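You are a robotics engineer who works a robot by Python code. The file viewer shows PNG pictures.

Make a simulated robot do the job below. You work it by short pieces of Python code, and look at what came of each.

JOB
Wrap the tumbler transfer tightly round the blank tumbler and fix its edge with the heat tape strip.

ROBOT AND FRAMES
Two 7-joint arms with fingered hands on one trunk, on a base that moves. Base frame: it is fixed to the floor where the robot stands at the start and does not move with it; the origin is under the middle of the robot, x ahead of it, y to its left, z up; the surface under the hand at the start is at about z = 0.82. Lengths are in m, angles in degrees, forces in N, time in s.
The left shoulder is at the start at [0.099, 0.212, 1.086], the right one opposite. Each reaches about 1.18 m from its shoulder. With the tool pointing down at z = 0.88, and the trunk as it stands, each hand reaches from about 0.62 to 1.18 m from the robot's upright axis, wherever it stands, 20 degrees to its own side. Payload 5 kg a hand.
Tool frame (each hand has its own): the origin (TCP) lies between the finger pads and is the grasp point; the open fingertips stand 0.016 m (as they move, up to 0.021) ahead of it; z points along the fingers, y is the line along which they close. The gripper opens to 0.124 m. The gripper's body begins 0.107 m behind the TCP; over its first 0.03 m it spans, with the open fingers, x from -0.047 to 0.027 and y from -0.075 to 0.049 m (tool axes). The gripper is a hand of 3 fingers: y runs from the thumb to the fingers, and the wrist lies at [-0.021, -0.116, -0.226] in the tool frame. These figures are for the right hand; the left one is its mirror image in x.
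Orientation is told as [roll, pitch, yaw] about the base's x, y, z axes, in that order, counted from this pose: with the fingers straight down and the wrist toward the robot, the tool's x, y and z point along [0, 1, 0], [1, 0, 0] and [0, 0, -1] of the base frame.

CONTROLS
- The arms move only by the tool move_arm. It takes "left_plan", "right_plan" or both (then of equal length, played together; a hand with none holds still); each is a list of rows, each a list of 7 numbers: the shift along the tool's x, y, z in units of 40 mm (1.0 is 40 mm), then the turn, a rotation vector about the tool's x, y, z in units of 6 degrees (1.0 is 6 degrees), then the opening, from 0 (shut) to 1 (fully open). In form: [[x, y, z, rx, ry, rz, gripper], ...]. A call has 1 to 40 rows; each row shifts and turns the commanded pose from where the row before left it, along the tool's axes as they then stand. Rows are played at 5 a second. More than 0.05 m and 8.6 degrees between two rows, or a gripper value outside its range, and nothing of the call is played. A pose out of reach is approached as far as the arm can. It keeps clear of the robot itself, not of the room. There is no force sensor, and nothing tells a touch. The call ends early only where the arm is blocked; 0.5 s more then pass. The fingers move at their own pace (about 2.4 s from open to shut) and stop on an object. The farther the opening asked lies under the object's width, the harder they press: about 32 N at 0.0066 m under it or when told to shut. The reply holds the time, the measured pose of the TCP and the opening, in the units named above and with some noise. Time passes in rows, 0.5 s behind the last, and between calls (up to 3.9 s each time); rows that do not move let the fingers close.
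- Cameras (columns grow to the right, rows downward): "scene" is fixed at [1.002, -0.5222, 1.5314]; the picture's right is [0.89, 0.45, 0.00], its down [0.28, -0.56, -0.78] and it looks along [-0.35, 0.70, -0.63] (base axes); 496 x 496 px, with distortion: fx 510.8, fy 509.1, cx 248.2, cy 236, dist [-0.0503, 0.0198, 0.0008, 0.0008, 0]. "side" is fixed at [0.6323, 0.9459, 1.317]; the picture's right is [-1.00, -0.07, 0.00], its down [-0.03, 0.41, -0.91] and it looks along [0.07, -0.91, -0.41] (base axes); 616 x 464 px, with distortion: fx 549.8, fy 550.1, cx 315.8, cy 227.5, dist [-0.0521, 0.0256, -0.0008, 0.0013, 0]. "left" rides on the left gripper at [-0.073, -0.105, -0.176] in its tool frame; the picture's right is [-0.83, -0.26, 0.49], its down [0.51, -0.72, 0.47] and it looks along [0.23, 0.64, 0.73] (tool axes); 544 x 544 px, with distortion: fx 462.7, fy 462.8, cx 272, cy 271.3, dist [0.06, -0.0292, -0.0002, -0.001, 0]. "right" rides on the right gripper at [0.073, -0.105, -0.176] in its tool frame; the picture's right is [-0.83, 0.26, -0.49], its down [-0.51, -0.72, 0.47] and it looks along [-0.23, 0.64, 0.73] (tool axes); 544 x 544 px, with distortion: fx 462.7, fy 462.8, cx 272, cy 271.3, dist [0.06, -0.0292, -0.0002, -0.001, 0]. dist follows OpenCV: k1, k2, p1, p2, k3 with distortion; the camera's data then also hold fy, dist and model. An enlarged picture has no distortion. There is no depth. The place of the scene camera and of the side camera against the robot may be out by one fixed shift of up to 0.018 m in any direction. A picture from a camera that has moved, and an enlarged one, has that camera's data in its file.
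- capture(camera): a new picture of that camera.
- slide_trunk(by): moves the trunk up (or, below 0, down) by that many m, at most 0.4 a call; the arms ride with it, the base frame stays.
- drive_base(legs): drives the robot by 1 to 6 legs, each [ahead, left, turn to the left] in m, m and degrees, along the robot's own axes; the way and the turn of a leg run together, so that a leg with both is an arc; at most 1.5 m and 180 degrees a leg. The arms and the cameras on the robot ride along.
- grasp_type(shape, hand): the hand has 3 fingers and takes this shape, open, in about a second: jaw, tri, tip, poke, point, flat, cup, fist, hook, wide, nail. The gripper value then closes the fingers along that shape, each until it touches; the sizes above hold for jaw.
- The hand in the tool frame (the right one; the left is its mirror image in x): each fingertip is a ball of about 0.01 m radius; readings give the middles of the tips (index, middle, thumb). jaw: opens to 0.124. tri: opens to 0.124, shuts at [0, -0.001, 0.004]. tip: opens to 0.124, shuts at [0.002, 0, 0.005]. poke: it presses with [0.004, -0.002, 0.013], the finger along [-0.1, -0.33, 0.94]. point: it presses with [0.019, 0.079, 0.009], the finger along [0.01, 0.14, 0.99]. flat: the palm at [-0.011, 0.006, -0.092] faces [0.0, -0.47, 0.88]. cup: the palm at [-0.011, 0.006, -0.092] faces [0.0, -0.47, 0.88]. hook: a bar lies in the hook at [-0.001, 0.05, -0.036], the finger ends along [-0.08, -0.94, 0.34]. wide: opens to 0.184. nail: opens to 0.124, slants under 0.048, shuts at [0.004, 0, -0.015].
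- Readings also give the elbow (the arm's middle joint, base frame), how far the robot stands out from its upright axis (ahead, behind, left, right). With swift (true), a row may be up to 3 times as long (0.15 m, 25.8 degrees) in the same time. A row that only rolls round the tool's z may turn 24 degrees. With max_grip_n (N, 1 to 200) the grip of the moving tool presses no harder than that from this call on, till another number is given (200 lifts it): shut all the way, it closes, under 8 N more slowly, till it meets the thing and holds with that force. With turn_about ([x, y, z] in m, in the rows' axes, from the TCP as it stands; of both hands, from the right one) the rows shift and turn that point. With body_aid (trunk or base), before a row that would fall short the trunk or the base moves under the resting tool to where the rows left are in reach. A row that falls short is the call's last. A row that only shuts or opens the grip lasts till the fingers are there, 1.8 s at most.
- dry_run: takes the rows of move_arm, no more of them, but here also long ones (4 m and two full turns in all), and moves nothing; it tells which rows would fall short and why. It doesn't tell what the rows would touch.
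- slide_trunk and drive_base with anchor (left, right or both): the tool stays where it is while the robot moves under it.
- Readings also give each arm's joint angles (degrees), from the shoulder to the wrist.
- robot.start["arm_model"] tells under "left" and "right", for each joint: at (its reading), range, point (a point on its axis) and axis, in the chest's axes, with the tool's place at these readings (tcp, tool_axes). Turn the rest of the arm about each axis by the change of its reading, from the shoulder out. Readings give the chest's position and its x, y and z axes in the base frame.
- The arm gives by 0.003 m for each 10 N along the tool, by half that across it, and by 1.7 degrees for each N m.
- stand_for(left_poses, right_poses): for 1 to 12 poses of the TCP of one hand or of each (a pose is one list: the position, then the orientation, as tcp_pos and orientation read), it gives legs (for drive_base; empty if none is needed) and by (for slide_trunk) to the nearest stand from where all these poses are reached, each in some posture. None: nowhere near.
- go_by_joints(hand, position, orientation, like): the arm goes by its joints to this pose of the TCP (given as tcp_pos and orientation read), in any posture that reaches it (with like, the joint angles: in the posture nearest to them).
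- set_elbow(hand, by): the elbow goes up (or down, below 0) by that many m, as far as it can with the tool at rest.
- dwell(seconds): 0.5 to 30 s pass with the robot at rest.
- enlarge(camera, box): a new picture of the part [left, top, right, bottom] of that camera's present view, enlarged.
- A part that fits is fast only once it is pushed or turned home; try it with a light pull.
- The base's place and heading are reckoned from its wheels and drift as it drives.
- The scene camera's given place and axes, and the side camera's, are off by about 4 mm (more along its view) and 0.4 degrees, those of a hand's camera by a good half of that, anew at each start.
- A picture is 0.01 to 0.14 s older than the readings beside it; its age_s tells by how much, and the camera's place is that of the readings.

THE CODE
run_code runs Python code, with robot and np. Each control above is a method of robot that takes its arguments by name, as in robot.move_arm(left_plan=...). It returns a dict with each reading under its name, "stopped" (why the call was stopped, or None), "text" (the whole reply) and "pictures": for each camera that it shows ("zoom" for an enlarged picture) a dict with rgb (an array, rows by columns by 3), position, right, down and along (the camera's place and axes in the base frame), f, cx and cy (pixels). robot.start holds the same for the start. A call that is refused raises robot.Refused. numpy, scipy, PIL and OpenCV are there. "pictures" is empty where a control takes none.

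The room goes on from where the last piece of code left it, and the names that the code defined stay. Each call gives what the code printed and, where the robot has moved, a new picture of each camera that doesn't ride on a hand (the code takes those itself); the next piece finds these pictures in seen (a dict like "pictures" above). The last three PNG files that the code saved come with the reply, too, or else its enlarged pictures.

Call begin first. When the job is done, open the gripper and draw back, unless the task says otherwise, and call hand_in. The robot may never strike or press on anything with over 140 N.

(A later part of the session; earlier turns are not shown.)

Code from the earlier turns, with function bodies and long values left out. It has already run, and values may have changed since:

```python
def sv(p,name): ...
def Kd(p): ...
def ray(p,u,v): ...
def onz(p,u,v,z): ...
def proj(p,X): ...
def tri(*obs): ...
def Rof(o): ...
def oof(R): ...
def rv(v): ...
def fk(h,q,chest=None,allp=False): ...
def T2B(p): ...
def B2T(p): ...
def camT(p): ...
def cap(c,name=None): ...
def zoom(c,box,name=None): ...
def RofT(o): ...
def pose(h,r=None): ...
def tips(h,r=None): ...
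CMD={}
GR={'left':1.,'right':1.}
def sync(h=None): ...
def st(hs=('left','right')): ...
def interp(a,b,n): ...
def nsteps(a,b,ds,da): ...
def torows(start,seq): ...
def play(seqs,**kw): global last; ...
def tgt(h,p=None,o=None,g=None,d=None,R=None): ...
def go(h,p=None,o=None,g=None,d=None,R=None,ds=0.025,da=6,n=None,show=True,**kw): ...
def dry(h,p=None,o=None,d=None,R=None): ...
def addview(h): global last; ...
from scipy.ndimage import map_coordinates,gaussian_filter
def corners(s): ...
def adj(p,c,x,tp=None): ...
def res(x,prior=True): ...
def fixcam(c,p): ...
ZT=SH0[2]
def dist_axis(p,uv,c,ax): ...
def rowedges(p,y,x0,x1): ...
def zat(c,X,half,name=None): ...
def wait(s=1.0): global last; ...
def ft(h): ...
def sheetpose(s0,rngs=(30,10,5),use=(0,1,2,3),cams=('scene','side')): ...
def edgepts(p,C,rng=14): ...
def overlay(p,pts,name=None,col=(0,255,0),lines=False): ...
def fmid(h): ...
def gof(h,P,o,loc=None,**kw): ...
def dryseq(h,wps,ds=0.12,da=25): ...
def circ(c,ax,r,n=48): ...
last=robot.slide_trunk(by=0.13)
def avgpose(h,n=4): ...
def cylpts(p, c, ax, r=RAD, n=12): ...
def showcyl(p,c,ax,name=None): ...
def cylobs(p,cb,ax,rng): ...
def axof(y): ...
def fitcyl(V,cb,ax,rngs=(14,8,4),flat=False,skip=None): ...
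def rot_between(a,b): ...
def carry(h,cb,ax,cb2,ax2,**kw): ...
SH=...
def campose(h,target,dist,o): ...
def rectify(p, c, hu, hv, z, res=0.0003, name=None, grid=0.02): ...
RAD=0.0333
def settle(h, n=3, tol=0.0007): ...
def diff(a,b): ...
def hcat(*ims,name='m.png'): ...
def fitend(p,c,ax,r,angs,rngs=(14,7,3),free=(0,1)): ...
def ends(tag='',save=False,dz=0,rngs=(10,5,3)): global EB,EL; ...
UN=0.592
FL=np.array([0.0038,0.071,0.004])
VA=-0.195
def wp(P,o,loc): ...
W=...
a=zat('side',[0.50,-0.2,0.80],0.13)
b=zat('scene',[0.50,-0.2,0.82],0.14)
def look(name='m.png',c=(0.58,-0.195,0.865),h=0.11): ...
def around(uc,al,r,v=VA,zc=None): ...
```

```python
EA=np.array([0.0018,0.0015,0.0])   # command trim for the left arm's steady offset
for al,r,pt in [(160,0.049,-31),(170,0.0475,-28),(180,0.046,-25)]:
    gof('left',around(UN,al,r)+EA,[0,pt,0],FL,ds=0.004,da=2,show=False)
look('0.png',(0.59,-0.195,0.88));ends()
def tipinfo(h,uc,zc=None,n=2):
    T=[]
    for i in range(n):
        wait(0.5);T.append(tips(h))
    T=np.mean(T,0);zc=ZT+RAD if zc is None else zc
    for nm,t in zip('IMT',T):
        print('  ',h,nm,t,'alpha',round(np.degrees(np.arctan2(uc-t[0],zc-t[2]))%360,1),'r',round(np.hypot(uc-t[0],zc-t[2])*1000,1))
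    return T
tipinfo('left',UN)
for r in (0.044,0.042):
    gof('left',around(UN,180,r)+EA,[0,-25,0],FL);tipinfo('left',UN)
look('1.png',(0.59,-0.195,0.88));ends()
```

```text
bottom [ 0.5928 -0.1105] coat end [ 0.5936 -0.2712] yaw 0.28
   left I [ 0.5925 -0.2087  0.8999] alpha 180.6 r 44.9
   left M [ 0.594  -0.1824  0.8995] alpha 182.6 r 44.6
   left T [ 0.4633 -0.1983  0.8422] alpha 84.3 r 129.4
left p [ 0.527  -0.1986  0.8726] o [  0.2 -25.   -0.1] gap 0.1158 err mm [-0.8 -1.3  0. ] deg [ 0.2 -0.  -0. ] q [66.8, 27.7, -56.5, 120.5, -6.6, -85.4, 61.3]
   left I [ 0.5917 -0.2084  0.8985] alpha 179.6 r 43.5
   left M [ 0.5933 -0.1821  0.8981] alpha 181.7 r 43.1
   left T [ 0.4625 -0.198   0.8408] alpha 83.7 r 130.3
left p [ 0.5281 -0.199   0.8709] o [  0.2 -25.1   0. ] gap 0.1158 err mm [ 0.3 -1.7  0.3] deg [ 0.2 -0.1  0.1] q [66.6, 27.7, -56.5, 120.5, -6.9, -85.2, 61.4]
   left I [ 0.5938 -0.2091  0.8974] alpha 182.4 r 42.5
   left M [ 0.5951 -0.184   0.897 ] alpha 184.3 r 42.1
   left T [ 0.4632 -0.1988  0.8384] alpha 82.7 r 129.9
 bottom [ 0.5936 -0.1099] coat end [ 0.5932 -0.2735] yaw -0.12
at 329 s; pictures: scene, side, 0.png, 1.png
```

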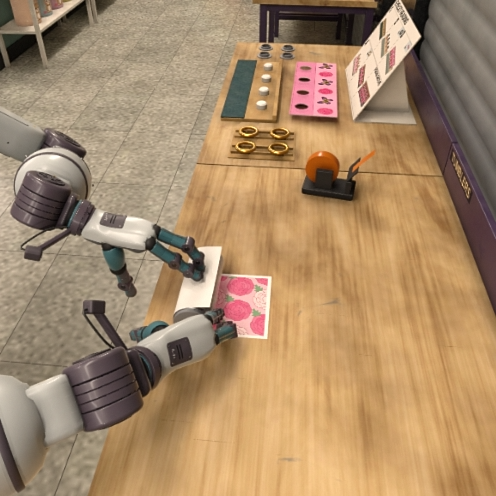

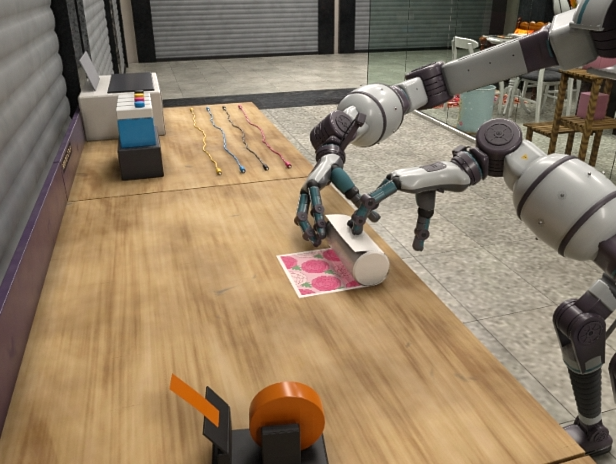

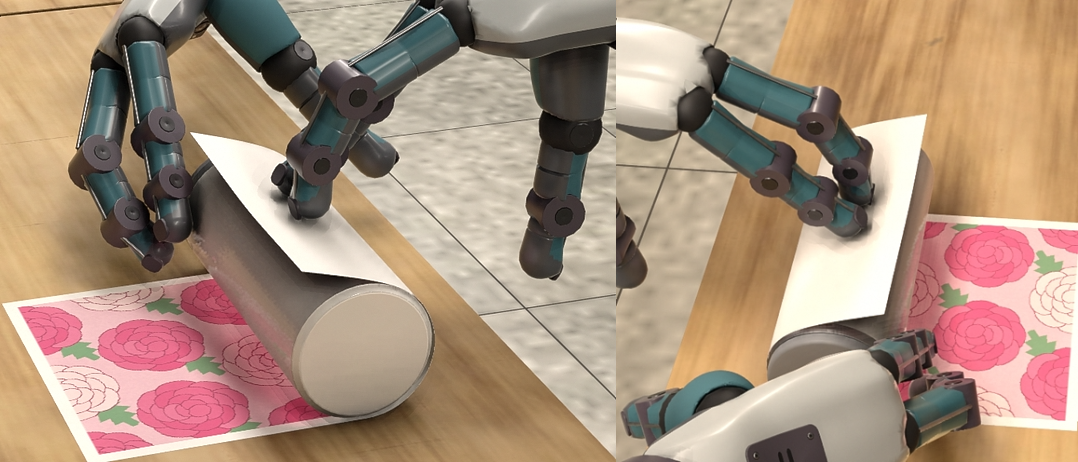

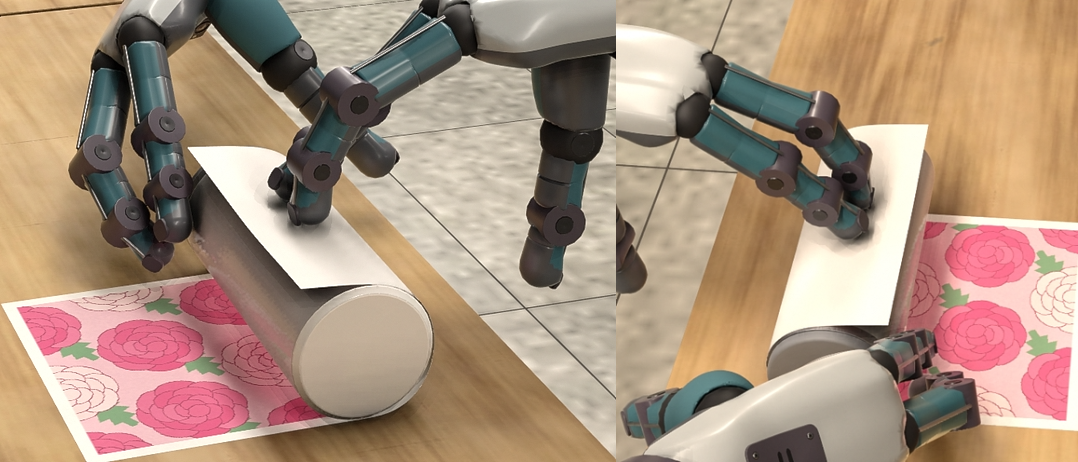

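```python
UN=0.593
def floc(h,g):
    y=0.0095+0.0615*g
    return np.array([0.0038 if h=='left' else -0.0038,y,0.005])
Ptop=around(UN,180,0.0475)+EA
gof('left',Ptop,[0,-25,0],FL,show=False)
R=Rof([0,-25,0])
seq=[(Ptop-R@floc('left',g),R,g) for g in np.linspace(0.98,0.58,16)]
play({'left':seq});ft('left')
gof('left',Ptop,R,floc('left',0.63),g=0.63,show=False);ft('left')
tipinfo('left',UN)
look('0.png',(0.59,-0.195,0.88))
```

```text
left jaw 0.0713 [[-0.0082, 0.0451, 0.0051], [0.015, 0.0459, 0.0051], [0.0007, -0.0461, 0.0041]]
left jaw 0.0775 [[-0.008, 0.0483, 0.0054], [0.015, 0.0486, 0.0046], [0.0, -0.0499, 0.004]]
   left I [ 0.5936 -0.2052  0.9013] alpha 180.8 r 46.4
   left M [ 0.5935 -0.1822  0.9023] alpha 180.6 r 47.3
   left T [ 0.504  -0.1972  0.8611] alpha 94.0 r 89.2
at 337 s; pictures: scene, side, 0.png
```

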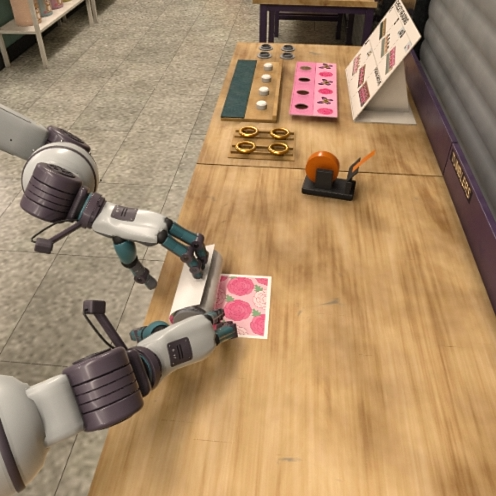

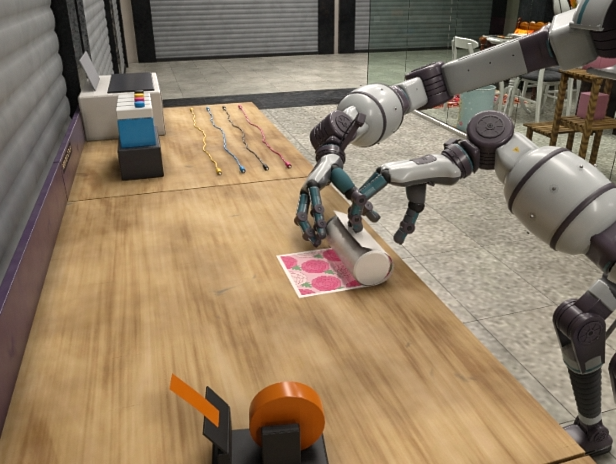

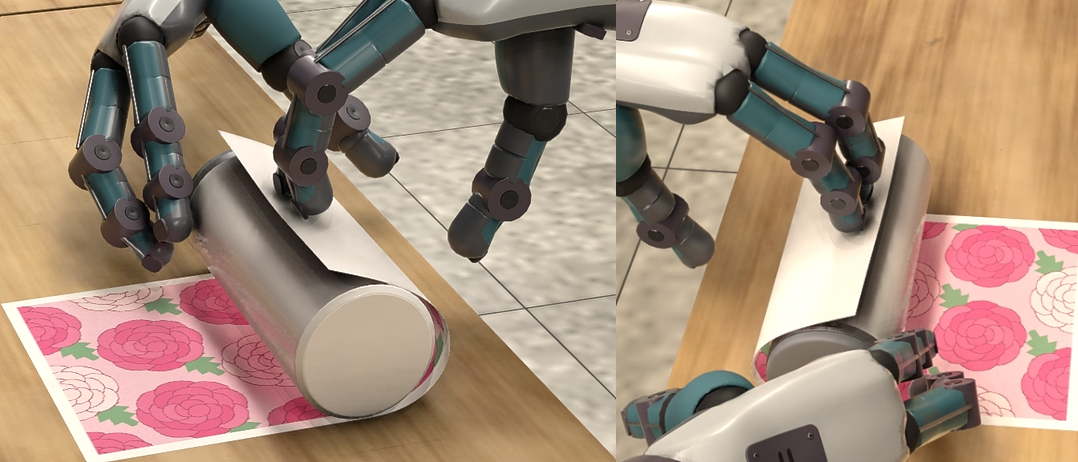

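```python
FL2=np.array([0.0035,0.0485,0.005])
for al,r,pt in [(165,0.056,-30),(148,0.062,-36),(130,0.062,-43),(115,0.056,-47),(108,0.050,-48)]:
    gof('left',around(UN,al,r)+EA,[0,pt,0],FL2,ds=0.005,da=2,show=False)
tipinfo('left',UN,n=1)
look('0.png',(0.58,-0.195,0.88))
for al,r,pt in [(122,0.049,-43),(136,0.049,-38),(150,0.0485,-33),(160,0.048,-30),(170,0.047,-27),(179,0.046,-25)]:
    gof('left',around(UN,al,r)+EA,[0,pt,0],FL2,ds=0.004,da=2,show=False)
gof('left',around(UN,180,0.0415)+EA,[0,-25,0],FL2,n=3)
tipinfo('left',UN)
look('1.png',(0.59,-0.195,0.88));ends()
```

```text
left I [ 0.5446 -0.2071  0.8698] alpha 107.1 r 50.6
   left M [ 0.5442 -0.1841  0.8706] alpha 107.8 r 51.2
   left T [ 0.4776 -0.199   0.798 ] alpha 63.7 r 128.6
left p [ 0.5462 -0.1972  0.8817] o [  0.  -25.3   0. ] gap 0.0788 err mm [-2.5 -0.2  1.2] deg [ 0.  -0.3  0. ] q [68.3, 27.3, -55.7, 118.5, -5.1, -84.2, 60.7]
   left I [ 0.5919 -0.2056  0.8981] alpha 178.5 r 43.1
   left M [ 0.5929 -0.1813  0.8993] alpha 179.8 r 44.3
   left T [ 0.5026 -0.1973  0.8571] alpha 91.3 r 90.4
 bottom [ 0.5941 -0.1103] coat end [ 0.5944 -0.2743] yaw 0.1
at 352 s; pictures: scene, side, 0.png, 1.png
```

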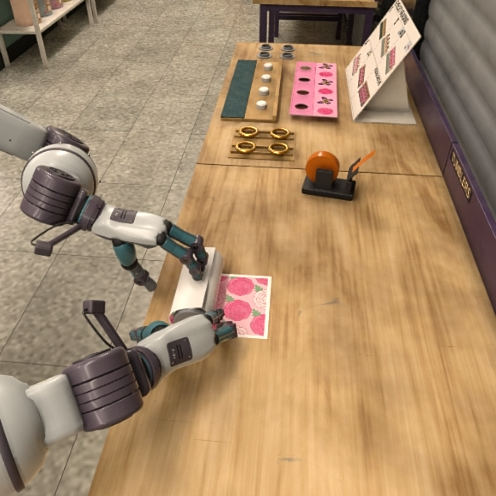

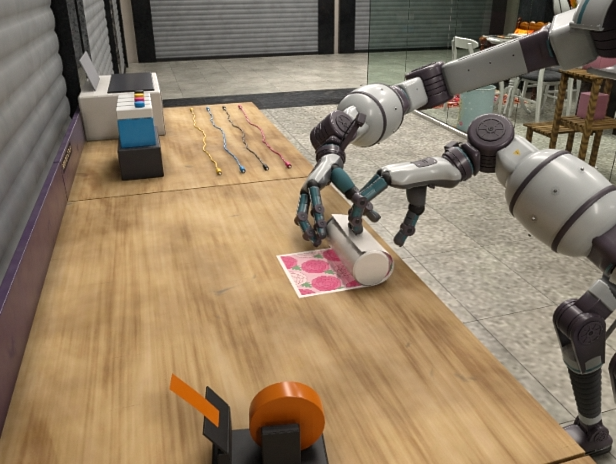

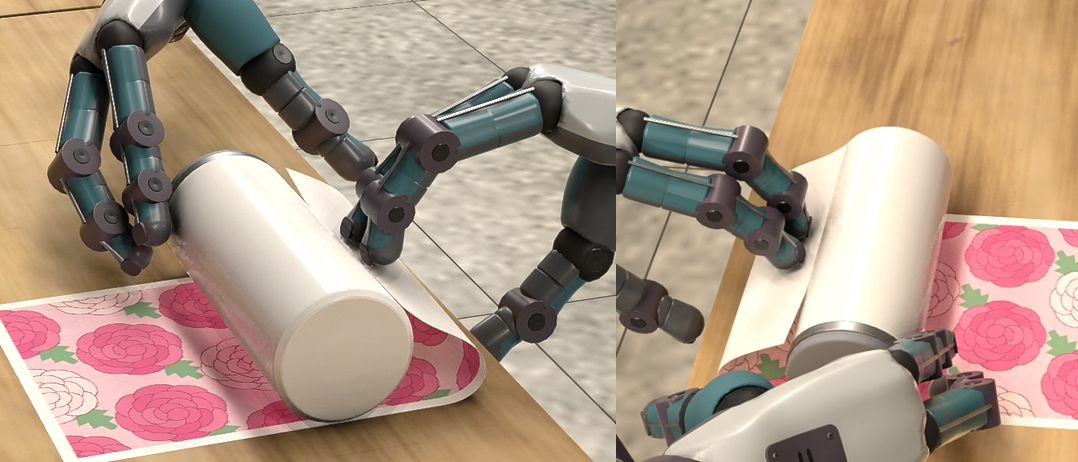

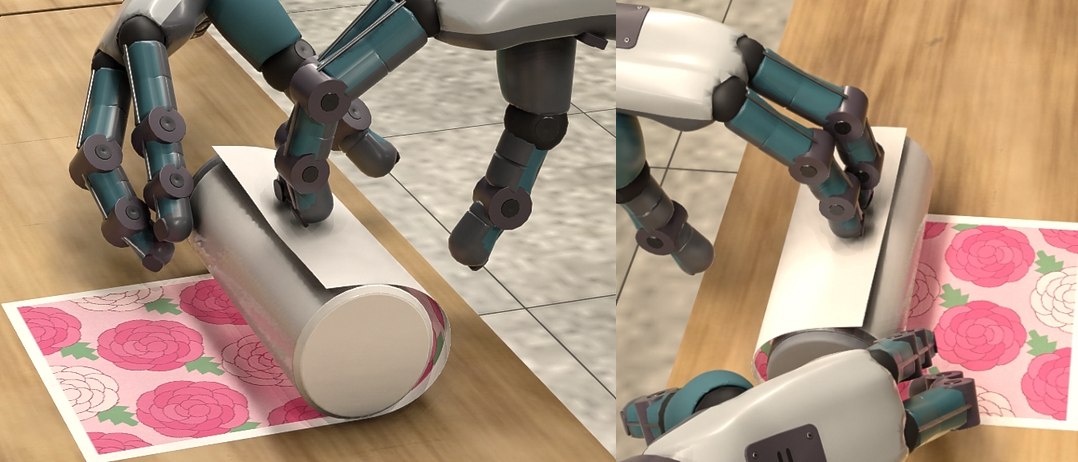

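```python
def rel(x,z): return np.array([UN+x/1000,VA,ZT+z/1000])+EA
for x_,z_,pt in [(-3,84,-28),(-15,92,-35),(-40,95,-45),(-65,84,-55),(-88,63,-63),(-102,40,-70),(-108,22,-74)]:
    gof('left',rel(x_,z_),[0,pt,0],FL2,ds=0.006,da=2,show=False)
st(['left']);print(tips('left'))
look('0.png',(0.55,-0.195,0.86))
```

```text
left p [ 0.4674 -0.1968  0.798 ] o [  0.3 -73.8  -0.4] gap 0.0787 err mm [-1.2  0.2 -0.4] deg [ 0.1  0.2 -0.1] q [51.6, 31.1, -73.3, 107.2, -83.1, -74.2, 102.3]
[[ 0.4861 -0.2049  0.8429]
 [ 0.4862 -0.1819  0.8439]
 [ 0.4573 -0.1967  0.749 ]]
at 363 s; pictures: scene, side, 0.png
```

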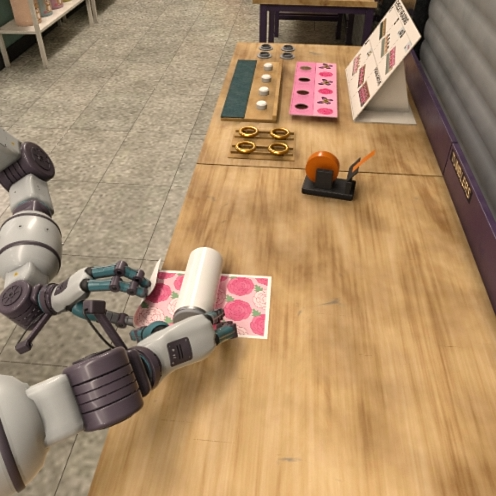

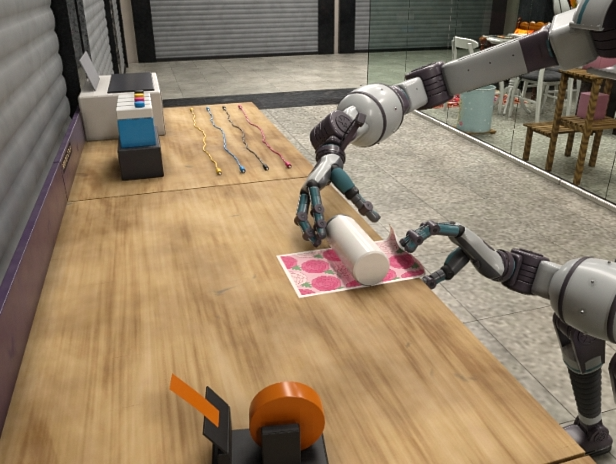

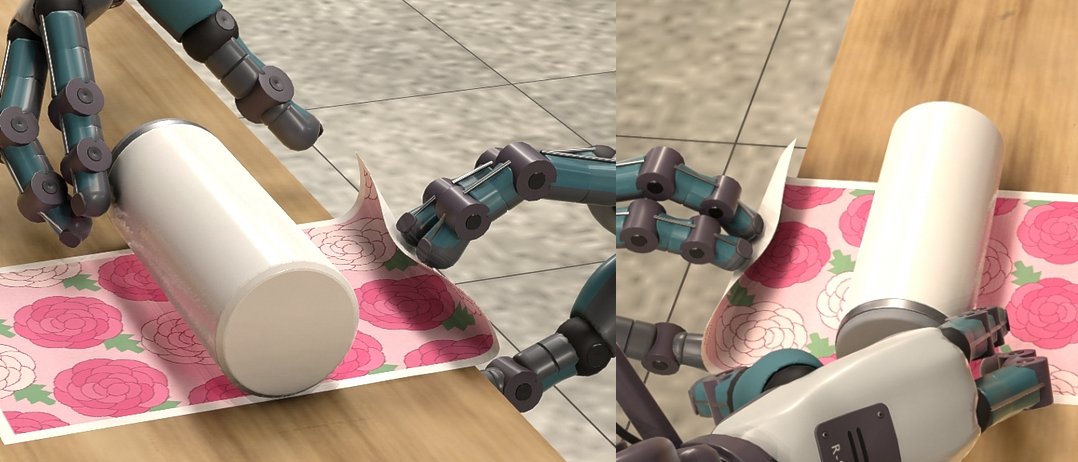

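```python
gof('left',rel(-125,32),[0,-75,0],FL2,ds=0.006,show=False)
look('0.png',(0.53,-0.195,0.85))
gof('left',rel(-150,25),[0,-75,0],FL2,ds=0.006,show=False)
gof('left',rel(-165,10),[0,-75,0],FL2,ds=0.006)
wait(1)
look('1.png',(0.53,-0.195,0.85))
```

```text
left p [ 0.4106 -0.1968  0.7854] o [  0.6 -74.8  -0.7] gap 0.0787 err mm [-1.9  0.2 -0.7] deg [ 0.2  0.2 -0.1] q [47.6, 32.0, -75.6, 109.7, -88.2, -77.6, 102.1]
at 367 s; pictures: scene, side, 0.png, 1.png
```

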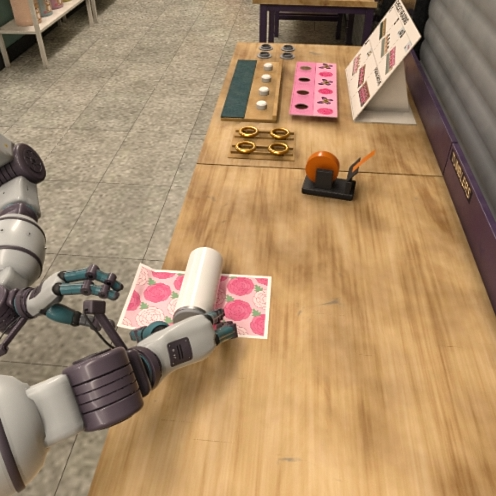

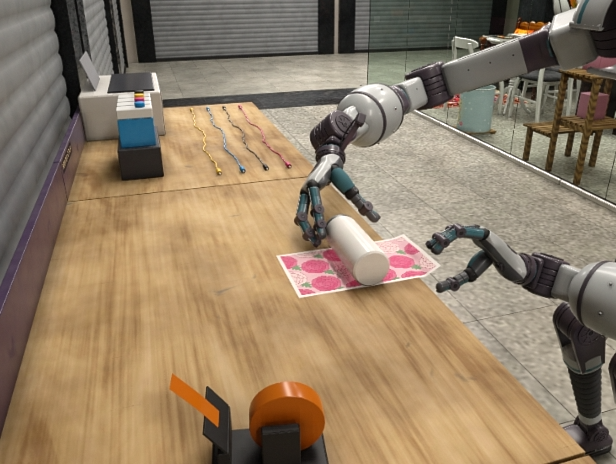

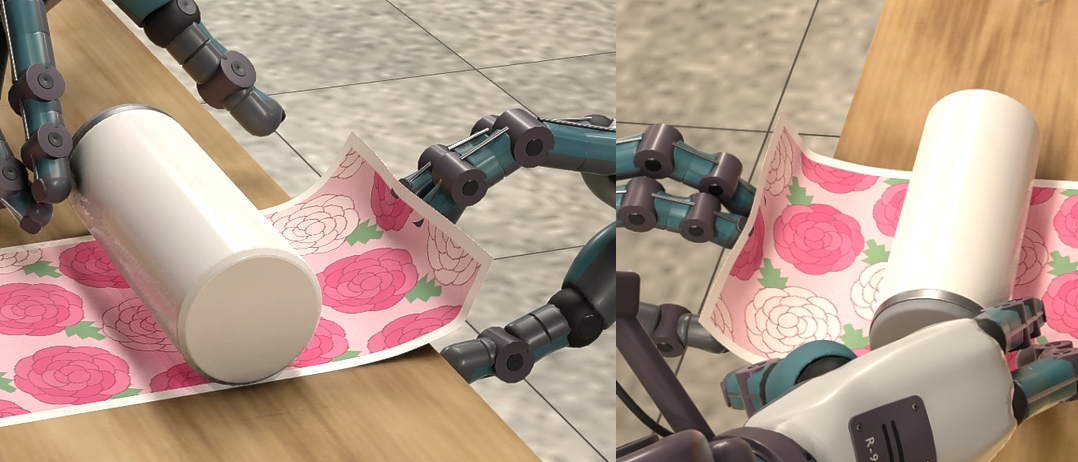

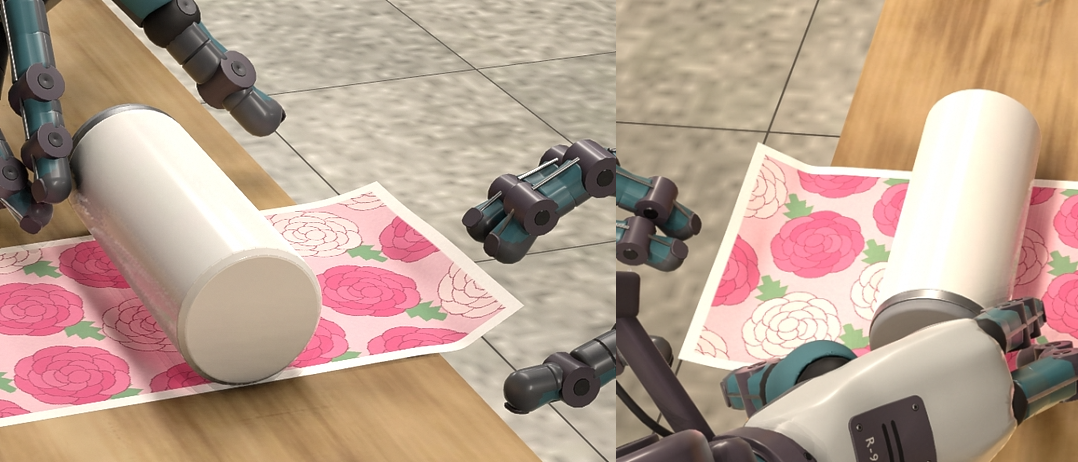

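```python
for x_,z_,pt in [(-170,-20,-75),(-165,-52,-75),(-113,-52,-75),(-112,-20,-75),(-112,10,-75),(-100,20,-72),(-86,28,-68)]:
    gof('left',rel(x_,z_),[0,pt,0],FL2,ds=0.008,da=2,show=False)
print(tips('left'))
look('0.png',(0.56,-0.195,0.86))
for x_,z_,pt in [(-68,40,-63)]:
    gof('left',rel(x_,z_),[0,pt,0],FL2,ds=0.005,da=2,show=False)
print(tips('left'))
look('1.png',(0.56,-0.195,0.87))
```

```text
[[ 0.5066 -0.2074  0.8483]
 [ 0.5068 -0.1844  0.8494]
 [ 0.4686 -0.1992  0.7578]]
[[ 0.5247 -0.2062  0.8611]
 [ 0.525  -0.1832  0.8621]
 [ 0.4786 -0.1981  0.7744]]
at 378 s; pictures: scene, side, 0.png, 1.png
```

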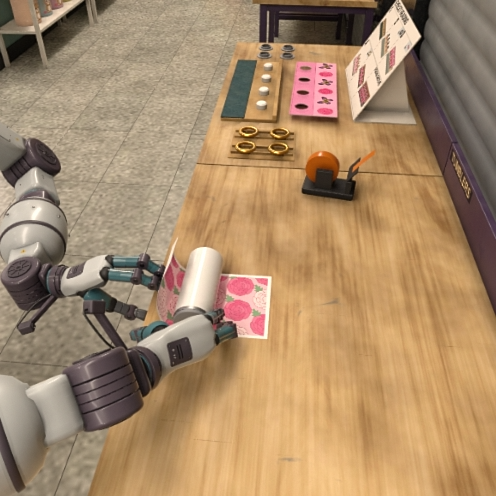

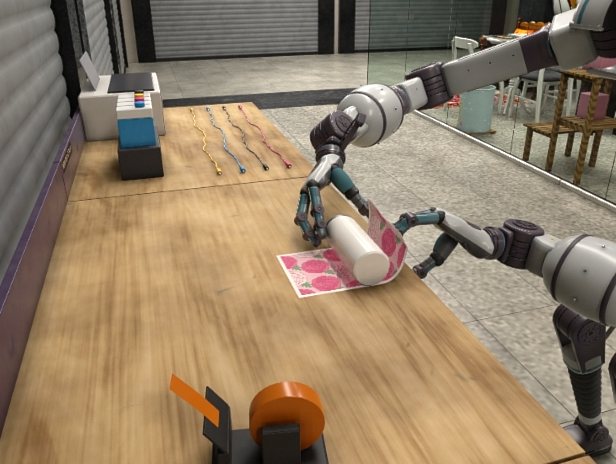

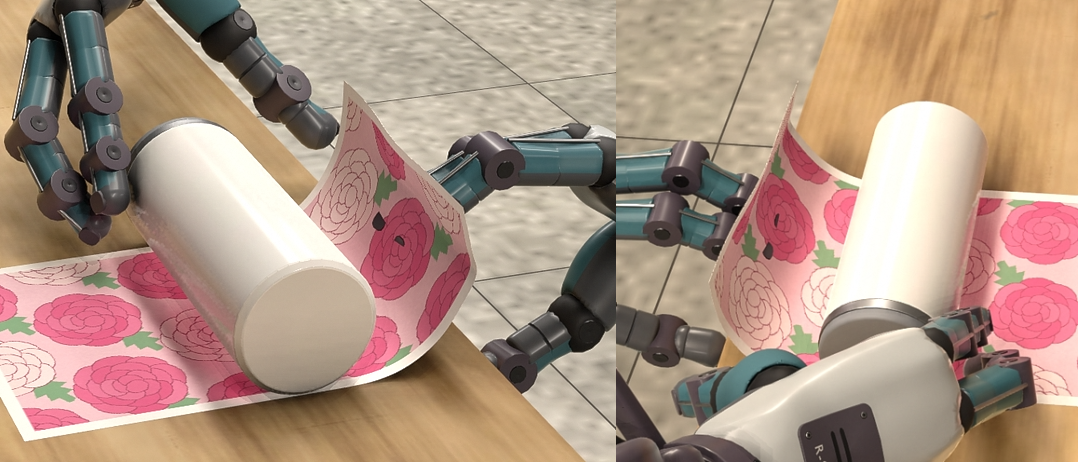

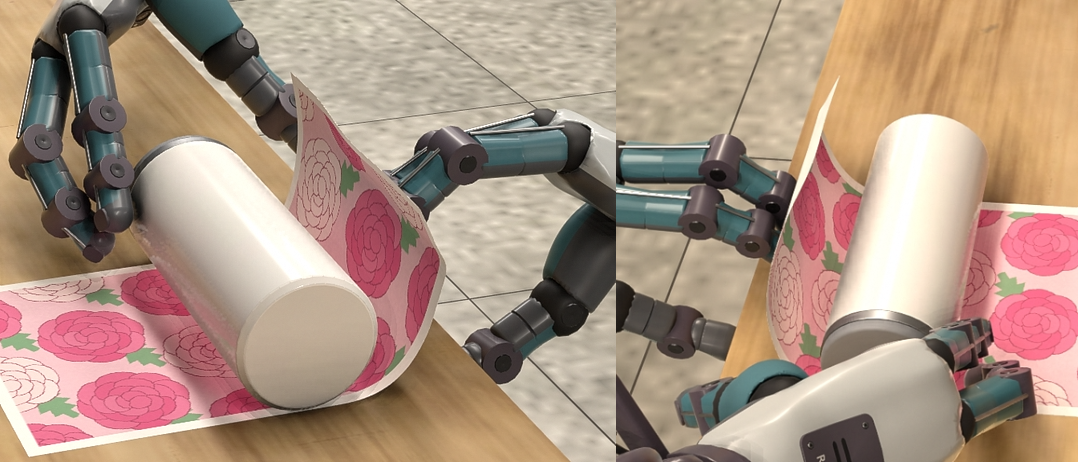

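```python
for x_,z_,pt in [(-54,55,-52),(-39,67,-41),(-25,75,-32),(-12,79,-27),(-1,79.5,-25)]:
    gof('left',rel(x_,z_),[0,pt,0],FL2,ds=0.004,da=2,show=False)
look('0.png',(0.59,-0.195,0.88))
gof('left',around(UN,181,0.0412)+EA,[0,-25,0],FL2,n=3)
tipinfo('left',UN)
look('1.png',(0.59,-0.195,0.88));ends()
```

```text
left p [ 0.5487 -0.1974  0.8807] o [ -0.  -25.6   0. ] gap 0.0797 err mm [-0.8 -0.4  0.5] deg [-0.  -0.6  0. ] q [67.9, 27.2, -55.5, 118.4, -5.7, -83.8, 60.6]
   left I [ 0.5941 -0.206   0.8968] alpha 181.6 r 41.9
   left M [ 0.5951 -0.1819  0.8978] alpha 182.8 r 42.8
   left T [ 0.5054 -0.1975  0.8555] alpha 90.3 r 87.6
 bottom [ 0.5945 -0.1102] coat end [ 0.5919 -0.2753] yaw -0.9
at 389 s; pictures: scene, side, 0.png, 1.png
```

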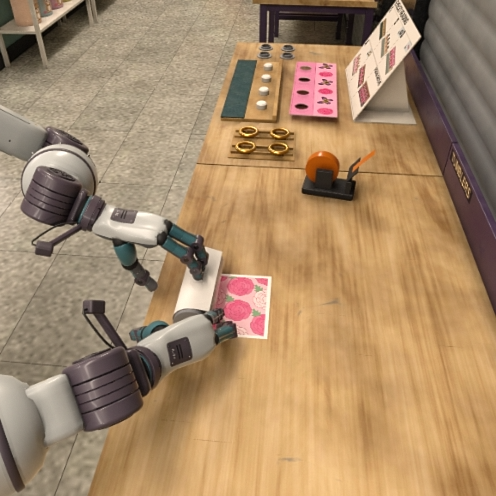

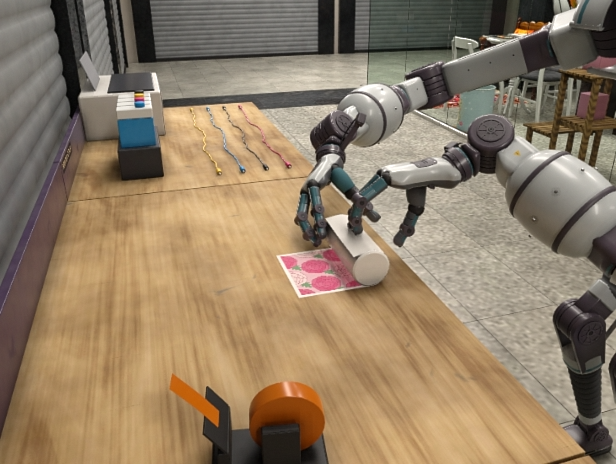

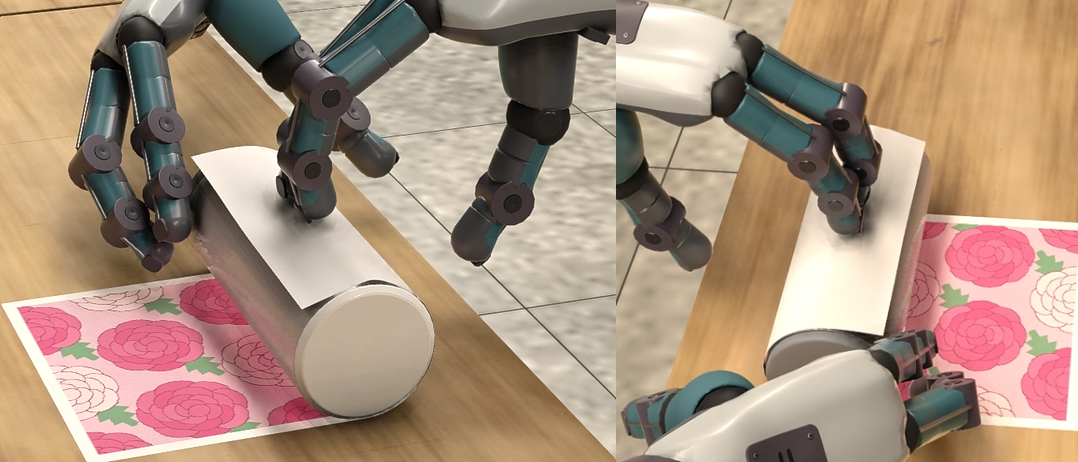

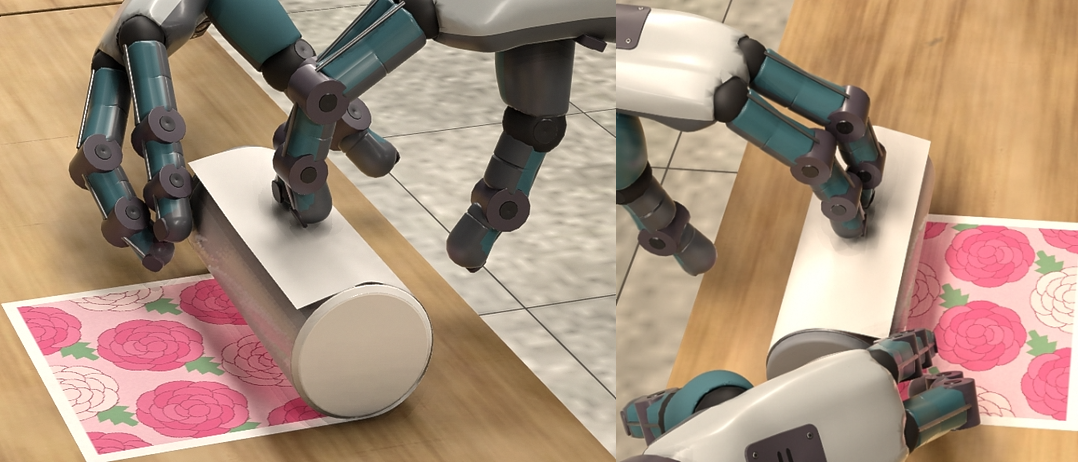

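```python
go('right',d=[0.008,-0.01,0],ds=0.005,show=False)
go('right',d=[0,-0.10,0.03],ds=0.015,show=False)
EL=np.array([0.593,-0.281,ZT+RAD]);EB=np.array([0.593,-0.1135,ZT+RAD])
def ends(tag='',save=None,dz=0,rngs=(10,5,3),du=0):
    global EB,EL
    EB[0]+=du;EL[0]+=du
    ax=EL-EB;ax/=np.linalg.norm(ax);EB[2]=EL[2]=ZT+RAD+dz
    a=zat('side',EB,0.06);b=zat('scene',EL,0.06)
    EB,pa=fitend(a,EB,ax,0.0300,np.arange(0,360,10),rngs);EL,pb=fitend(b,EL,ax,0.0322,np.r_[np.arange(-100,100,7)],rngs)
    print(tag,'bottom',EB[:2],'lid',EL[:2],'yaw',round(np.degrees(np.arctan2(EL[0]-EB[0],EB[1]-EL[1])),2))
    if save: hcat(overlay(a,pa),overlay(b,pb),name=save)
ends('start','0.png')
RB=0.0095;RE=0.0337
def cyc(uc0,al0,ps0,al,ps):
    return uc0+RE*np.radians((al-al0)*(1+RB/RE)-(RB/RE)*(ps-ps0))
def rollfinger(h,uc0,al0,ps0,al1,ps1,loc,r=0.0412,n=10,v=VA,ea=EA,ro=0,yw=0,r1=None):
    seq=[]
    for t in np.arange(1,n+1)/n:
        al=al0+(al1-al0)*t;ps=ps0+(ps1-ps0)*t;uc=cyc(uc0,al0,ps0,al,ps);R=rv([0,ps,0])@Rof([ro,0,yw])
        seq.append((around(uc,al,r if r1 is None else r+(r1-r)*t,v)+ea-R@loc,R,GR[h]))
    play({h:seq});return uc
UC=rollfinger('left',UN,181,-25,210,-21,FL2,n=14);print(UC)
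ends('rolled',du=UC-UN,rngs=(16,6,3));tipinfo('left',(EB[0]+EL[0])/2)
look('1.png',(0.61,-0.195,0.87))
```

```text
start bottom [ 0.5947 -0.1131] lid [ 0.594  -0.2819] yaw -0.23
0.6142022597532271
rolled bottom [ 0.6187 -0.1101] lid [ 0.617  -0.2832] yaw -0.57
   left I [ 0.635  -0.2066  0.8909] alpha 205.5 r 39.8
   left M [ 0.6344 -0.1837  0.8905] alpha 205.0 r 39.2
   left T [ 0.5428 -0.1985  0.8561] alpha 90.8 r 75.0
at 398 s; pictures: scene, side, 0.png, 1.png
```

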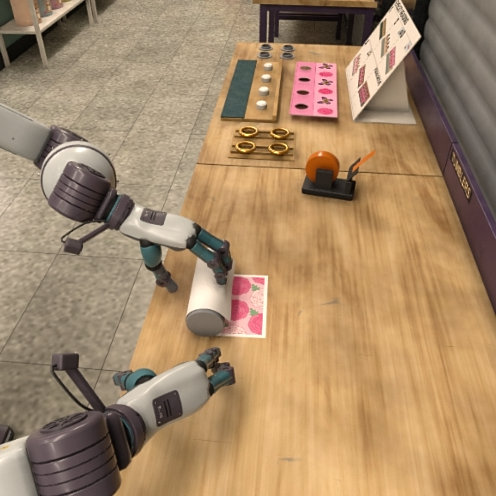

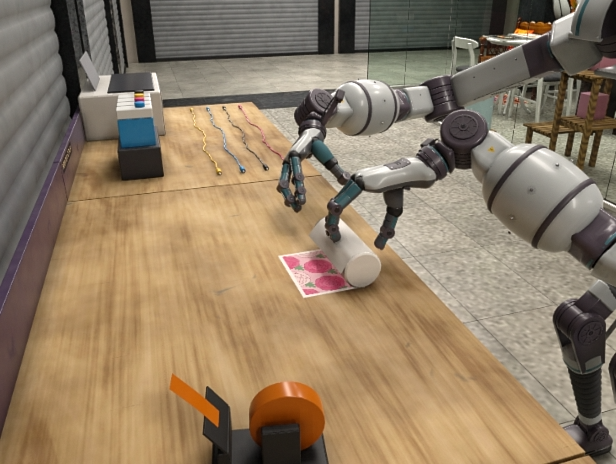

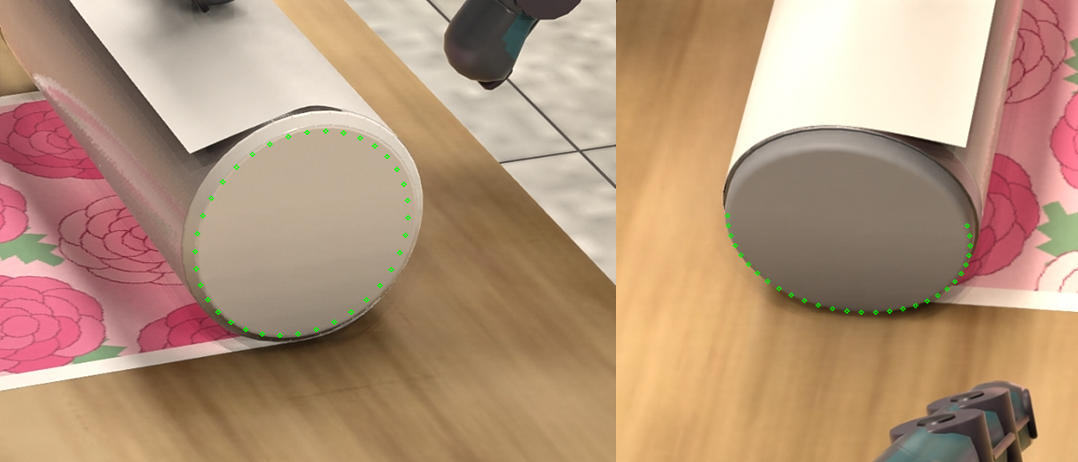

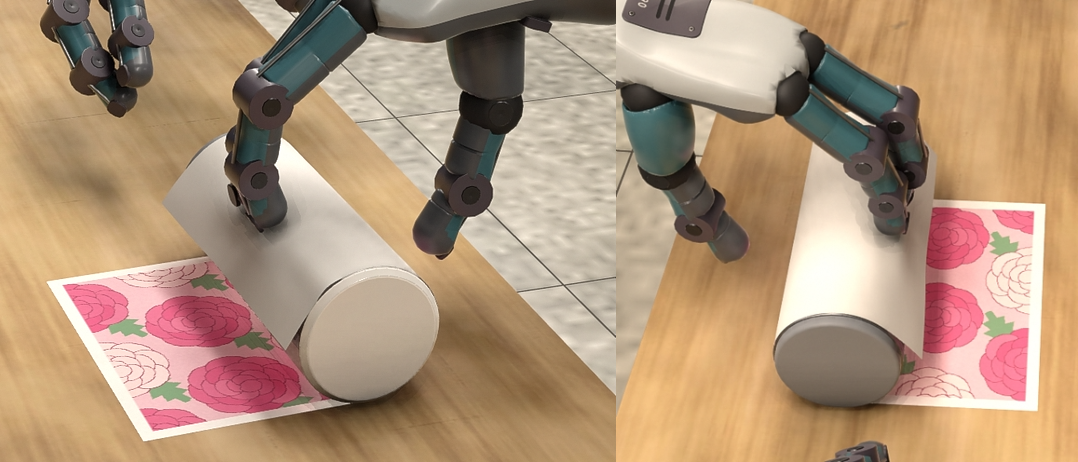

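```python
p,R=avgpose('left',4);print('err',(p-CMD['left'][0])*1000,oof(R));ft('left')
T=p+np.array(last['left_fingertips'])@R.T
def drawballs(p,T,r=0.010):
    for t in T: p=overlay(p,circ(t,t-p['position'],r,40),col=(255,255,0),lines=True)
    return p
def drawcyl(p,uc,zc=None,r=RAD):
    zc=ZT+RAD if zc is None else zc
    for v in (-0.116,-0.277): p=overlay(p,circ([uc,v,zc],[0,1,0],r,36))
    return p
a=zat('side',(0.60,-0.17,0.865),0.06);b=zat('scene',(0.60,-0.23,0.865),0.075)
hcat(drawcyl(drawballs(a,T),0.617),drawcyl(drawballs(b,T),0.617))
s=SH.copy();s[0]-=0.005
b=zat('scene',(0.66,-0.195,ZT),0.12);rectify(b,[0.66,-0.195],0.08,0.10,ZT,res=0.0004,name='a.png');
```

```text
err [-1.279  -1.224  -0.1874] [  0.25  -21.075   0.2  ]
left jaw 0.0795 [[-0.01, 0.0495, 0.0041], [0.016, 0.0491, 0.0049], [0.0, -0.0499, 0.004]]
at 401 s; pictures: scene, side, m.png, a.png
```

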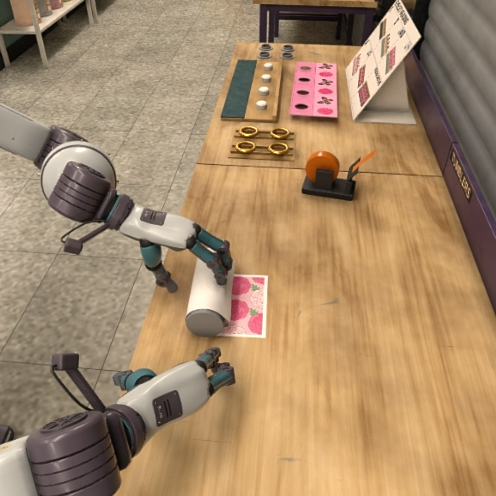

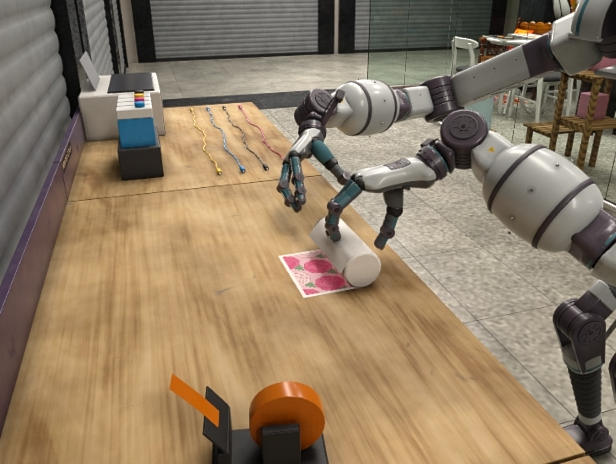

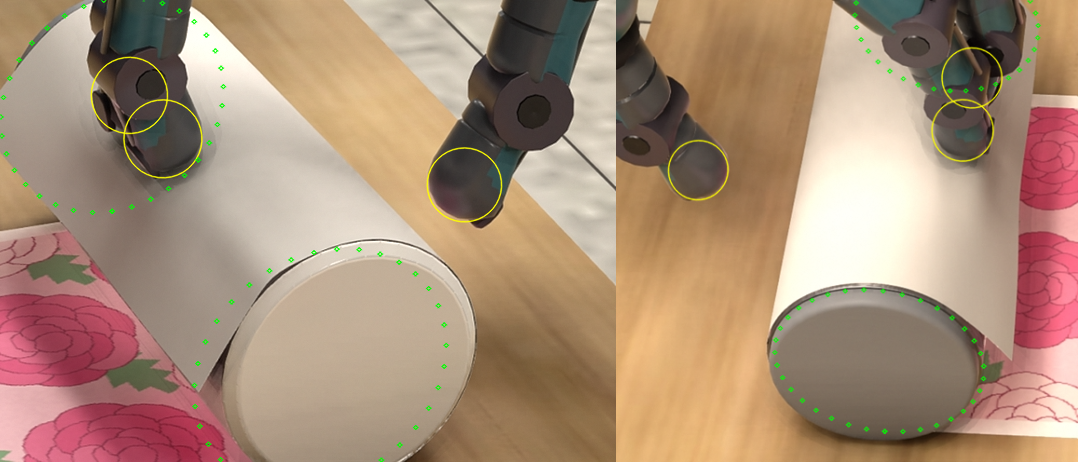

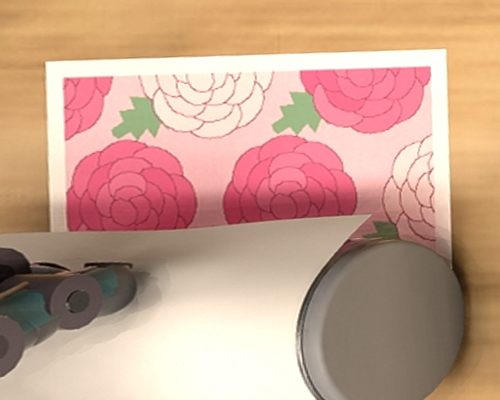

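```python
def ends(tag='',save=None,dz=0,rngs=(6,4,3),du=0,span=0.014):
    global EB,EL
    EB[0]+=du;EL[0]+=du;EB[2]=EL[2]=ZT+RAD+dz
    ax=EL-EB;ax/=np.linalg.norm(ax)
    a=zat('side',EB,0.06);b=zat('scene',EL,0.06);out=[]
    for p,c,r,an in((a,EB,0.0305,np.arange(0,360,10)),(b,EL,0.0322,np.arange(-100,100,7))):
        im=np.asarray(p['rgb']).astype(float);g=sum(np.hypot(*np.gradient(gaussian_filter(im[...,k],1.5))) for k in range(3));g=np.minimum(g,8)
        t=np.radians(an);P=r*np.stack([-np.sin(t),0*t,-np.cos(t)],1);best=None
        for d in np.arange(-span,span+1e-6,0.0007):
            for e in np.arange(-0.004,0.0041,0.001):
                uv=proj(p,c+P+[d,e,0]);s=map_coordinates(g,[uv[:,1],uv[:,0]],order=1).sum()
                if best is None or s>best[0]:best=(s,c+[d,e,0])
        cc,pp=fitend(p,best[1],ax,r,an,rngs);out.append((cc,overlay(p,pp)))
    EB,EL=out[0][0],out[1][0]
    print(tag,'bottom',EB[:2],'lid',EL[:2],'yaw',round(np.degrees(np.arctan2(EL[0]-EB[0],EB[1]-EL[1])),2))
    if save: hcat(out[0][1],out[1][1],name=save)
    return (EB[0]+EL[0])/2
EB[1]=-0.1135
uc=ends('now')
UC=rollfinger('left',UC,210,-21,232,-17,FL2,n=12,r=0.0412,r1=0.0422);print(UC)
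uc=ends('rolled','0.png',du=0.015);tipinfo('left',uc)
look('1.png',(0.62,-0.195,0.86),0.09)
```

```text
now bottom [ 0.6099 -0.1127] lid [ 0.6149 -0.282 ] yaw 1.68
0.6301266438484233
rolled bottom [ 0.6181 -0.1128] lid [ 0.6235 -0.2811] yaw 1.86
   left I [ 0.6618 -0.2046  0.8804] alpha 238.3 r 48.3
   left M [ 0.6632 -0.1815  0.8808] alpha 238.7 r 49.6
   left T [ 0.568  -0.1972  0.8532] alpha 88.1 r 52.9
at 405 s; pictures: scene, side, 0.png, 1.png
```

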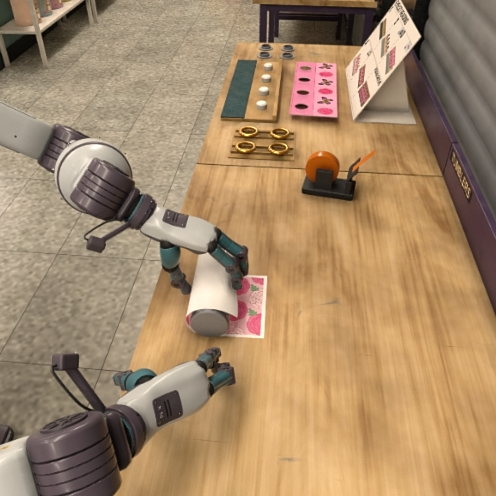

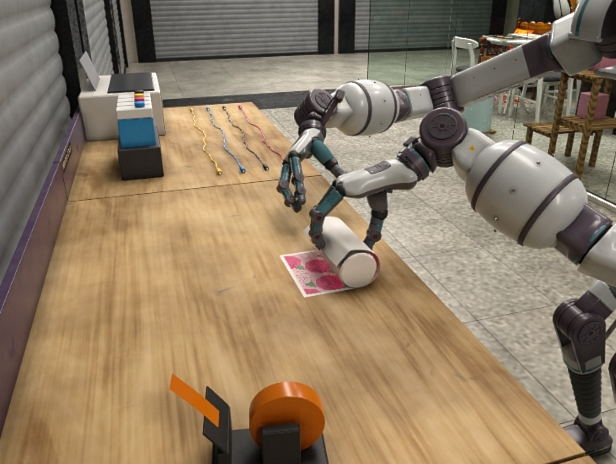

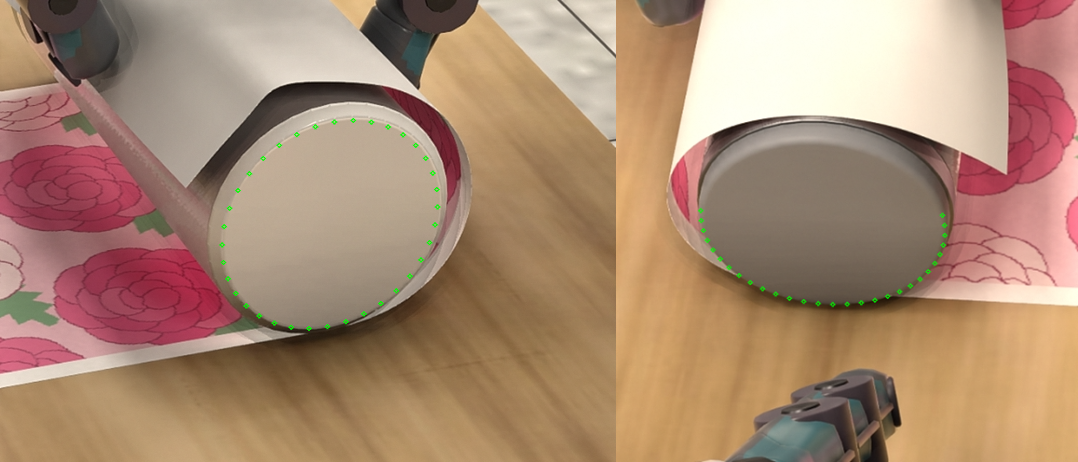

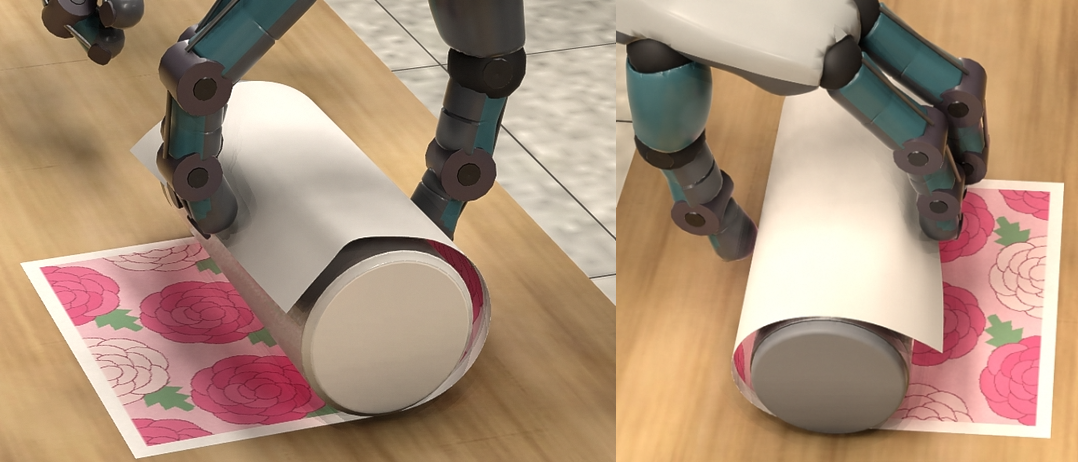

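```python
for g in (0.72,0.85,1.0): go('left',g=g,show=False)
look('0.png',(0.60,-0.195,0.88))
go('left',d=[-0.005,0,0.035],o=[0,-12,0],ds=0.006,show=False)
go('left',d=[-0.02,0,0.04],ds=0.008,show=False)
look('1.png',(0.58,-0.195,0.89),0.13)
```

```text
at 411 s; pictures: scene, side, 0.png, 1.png
```

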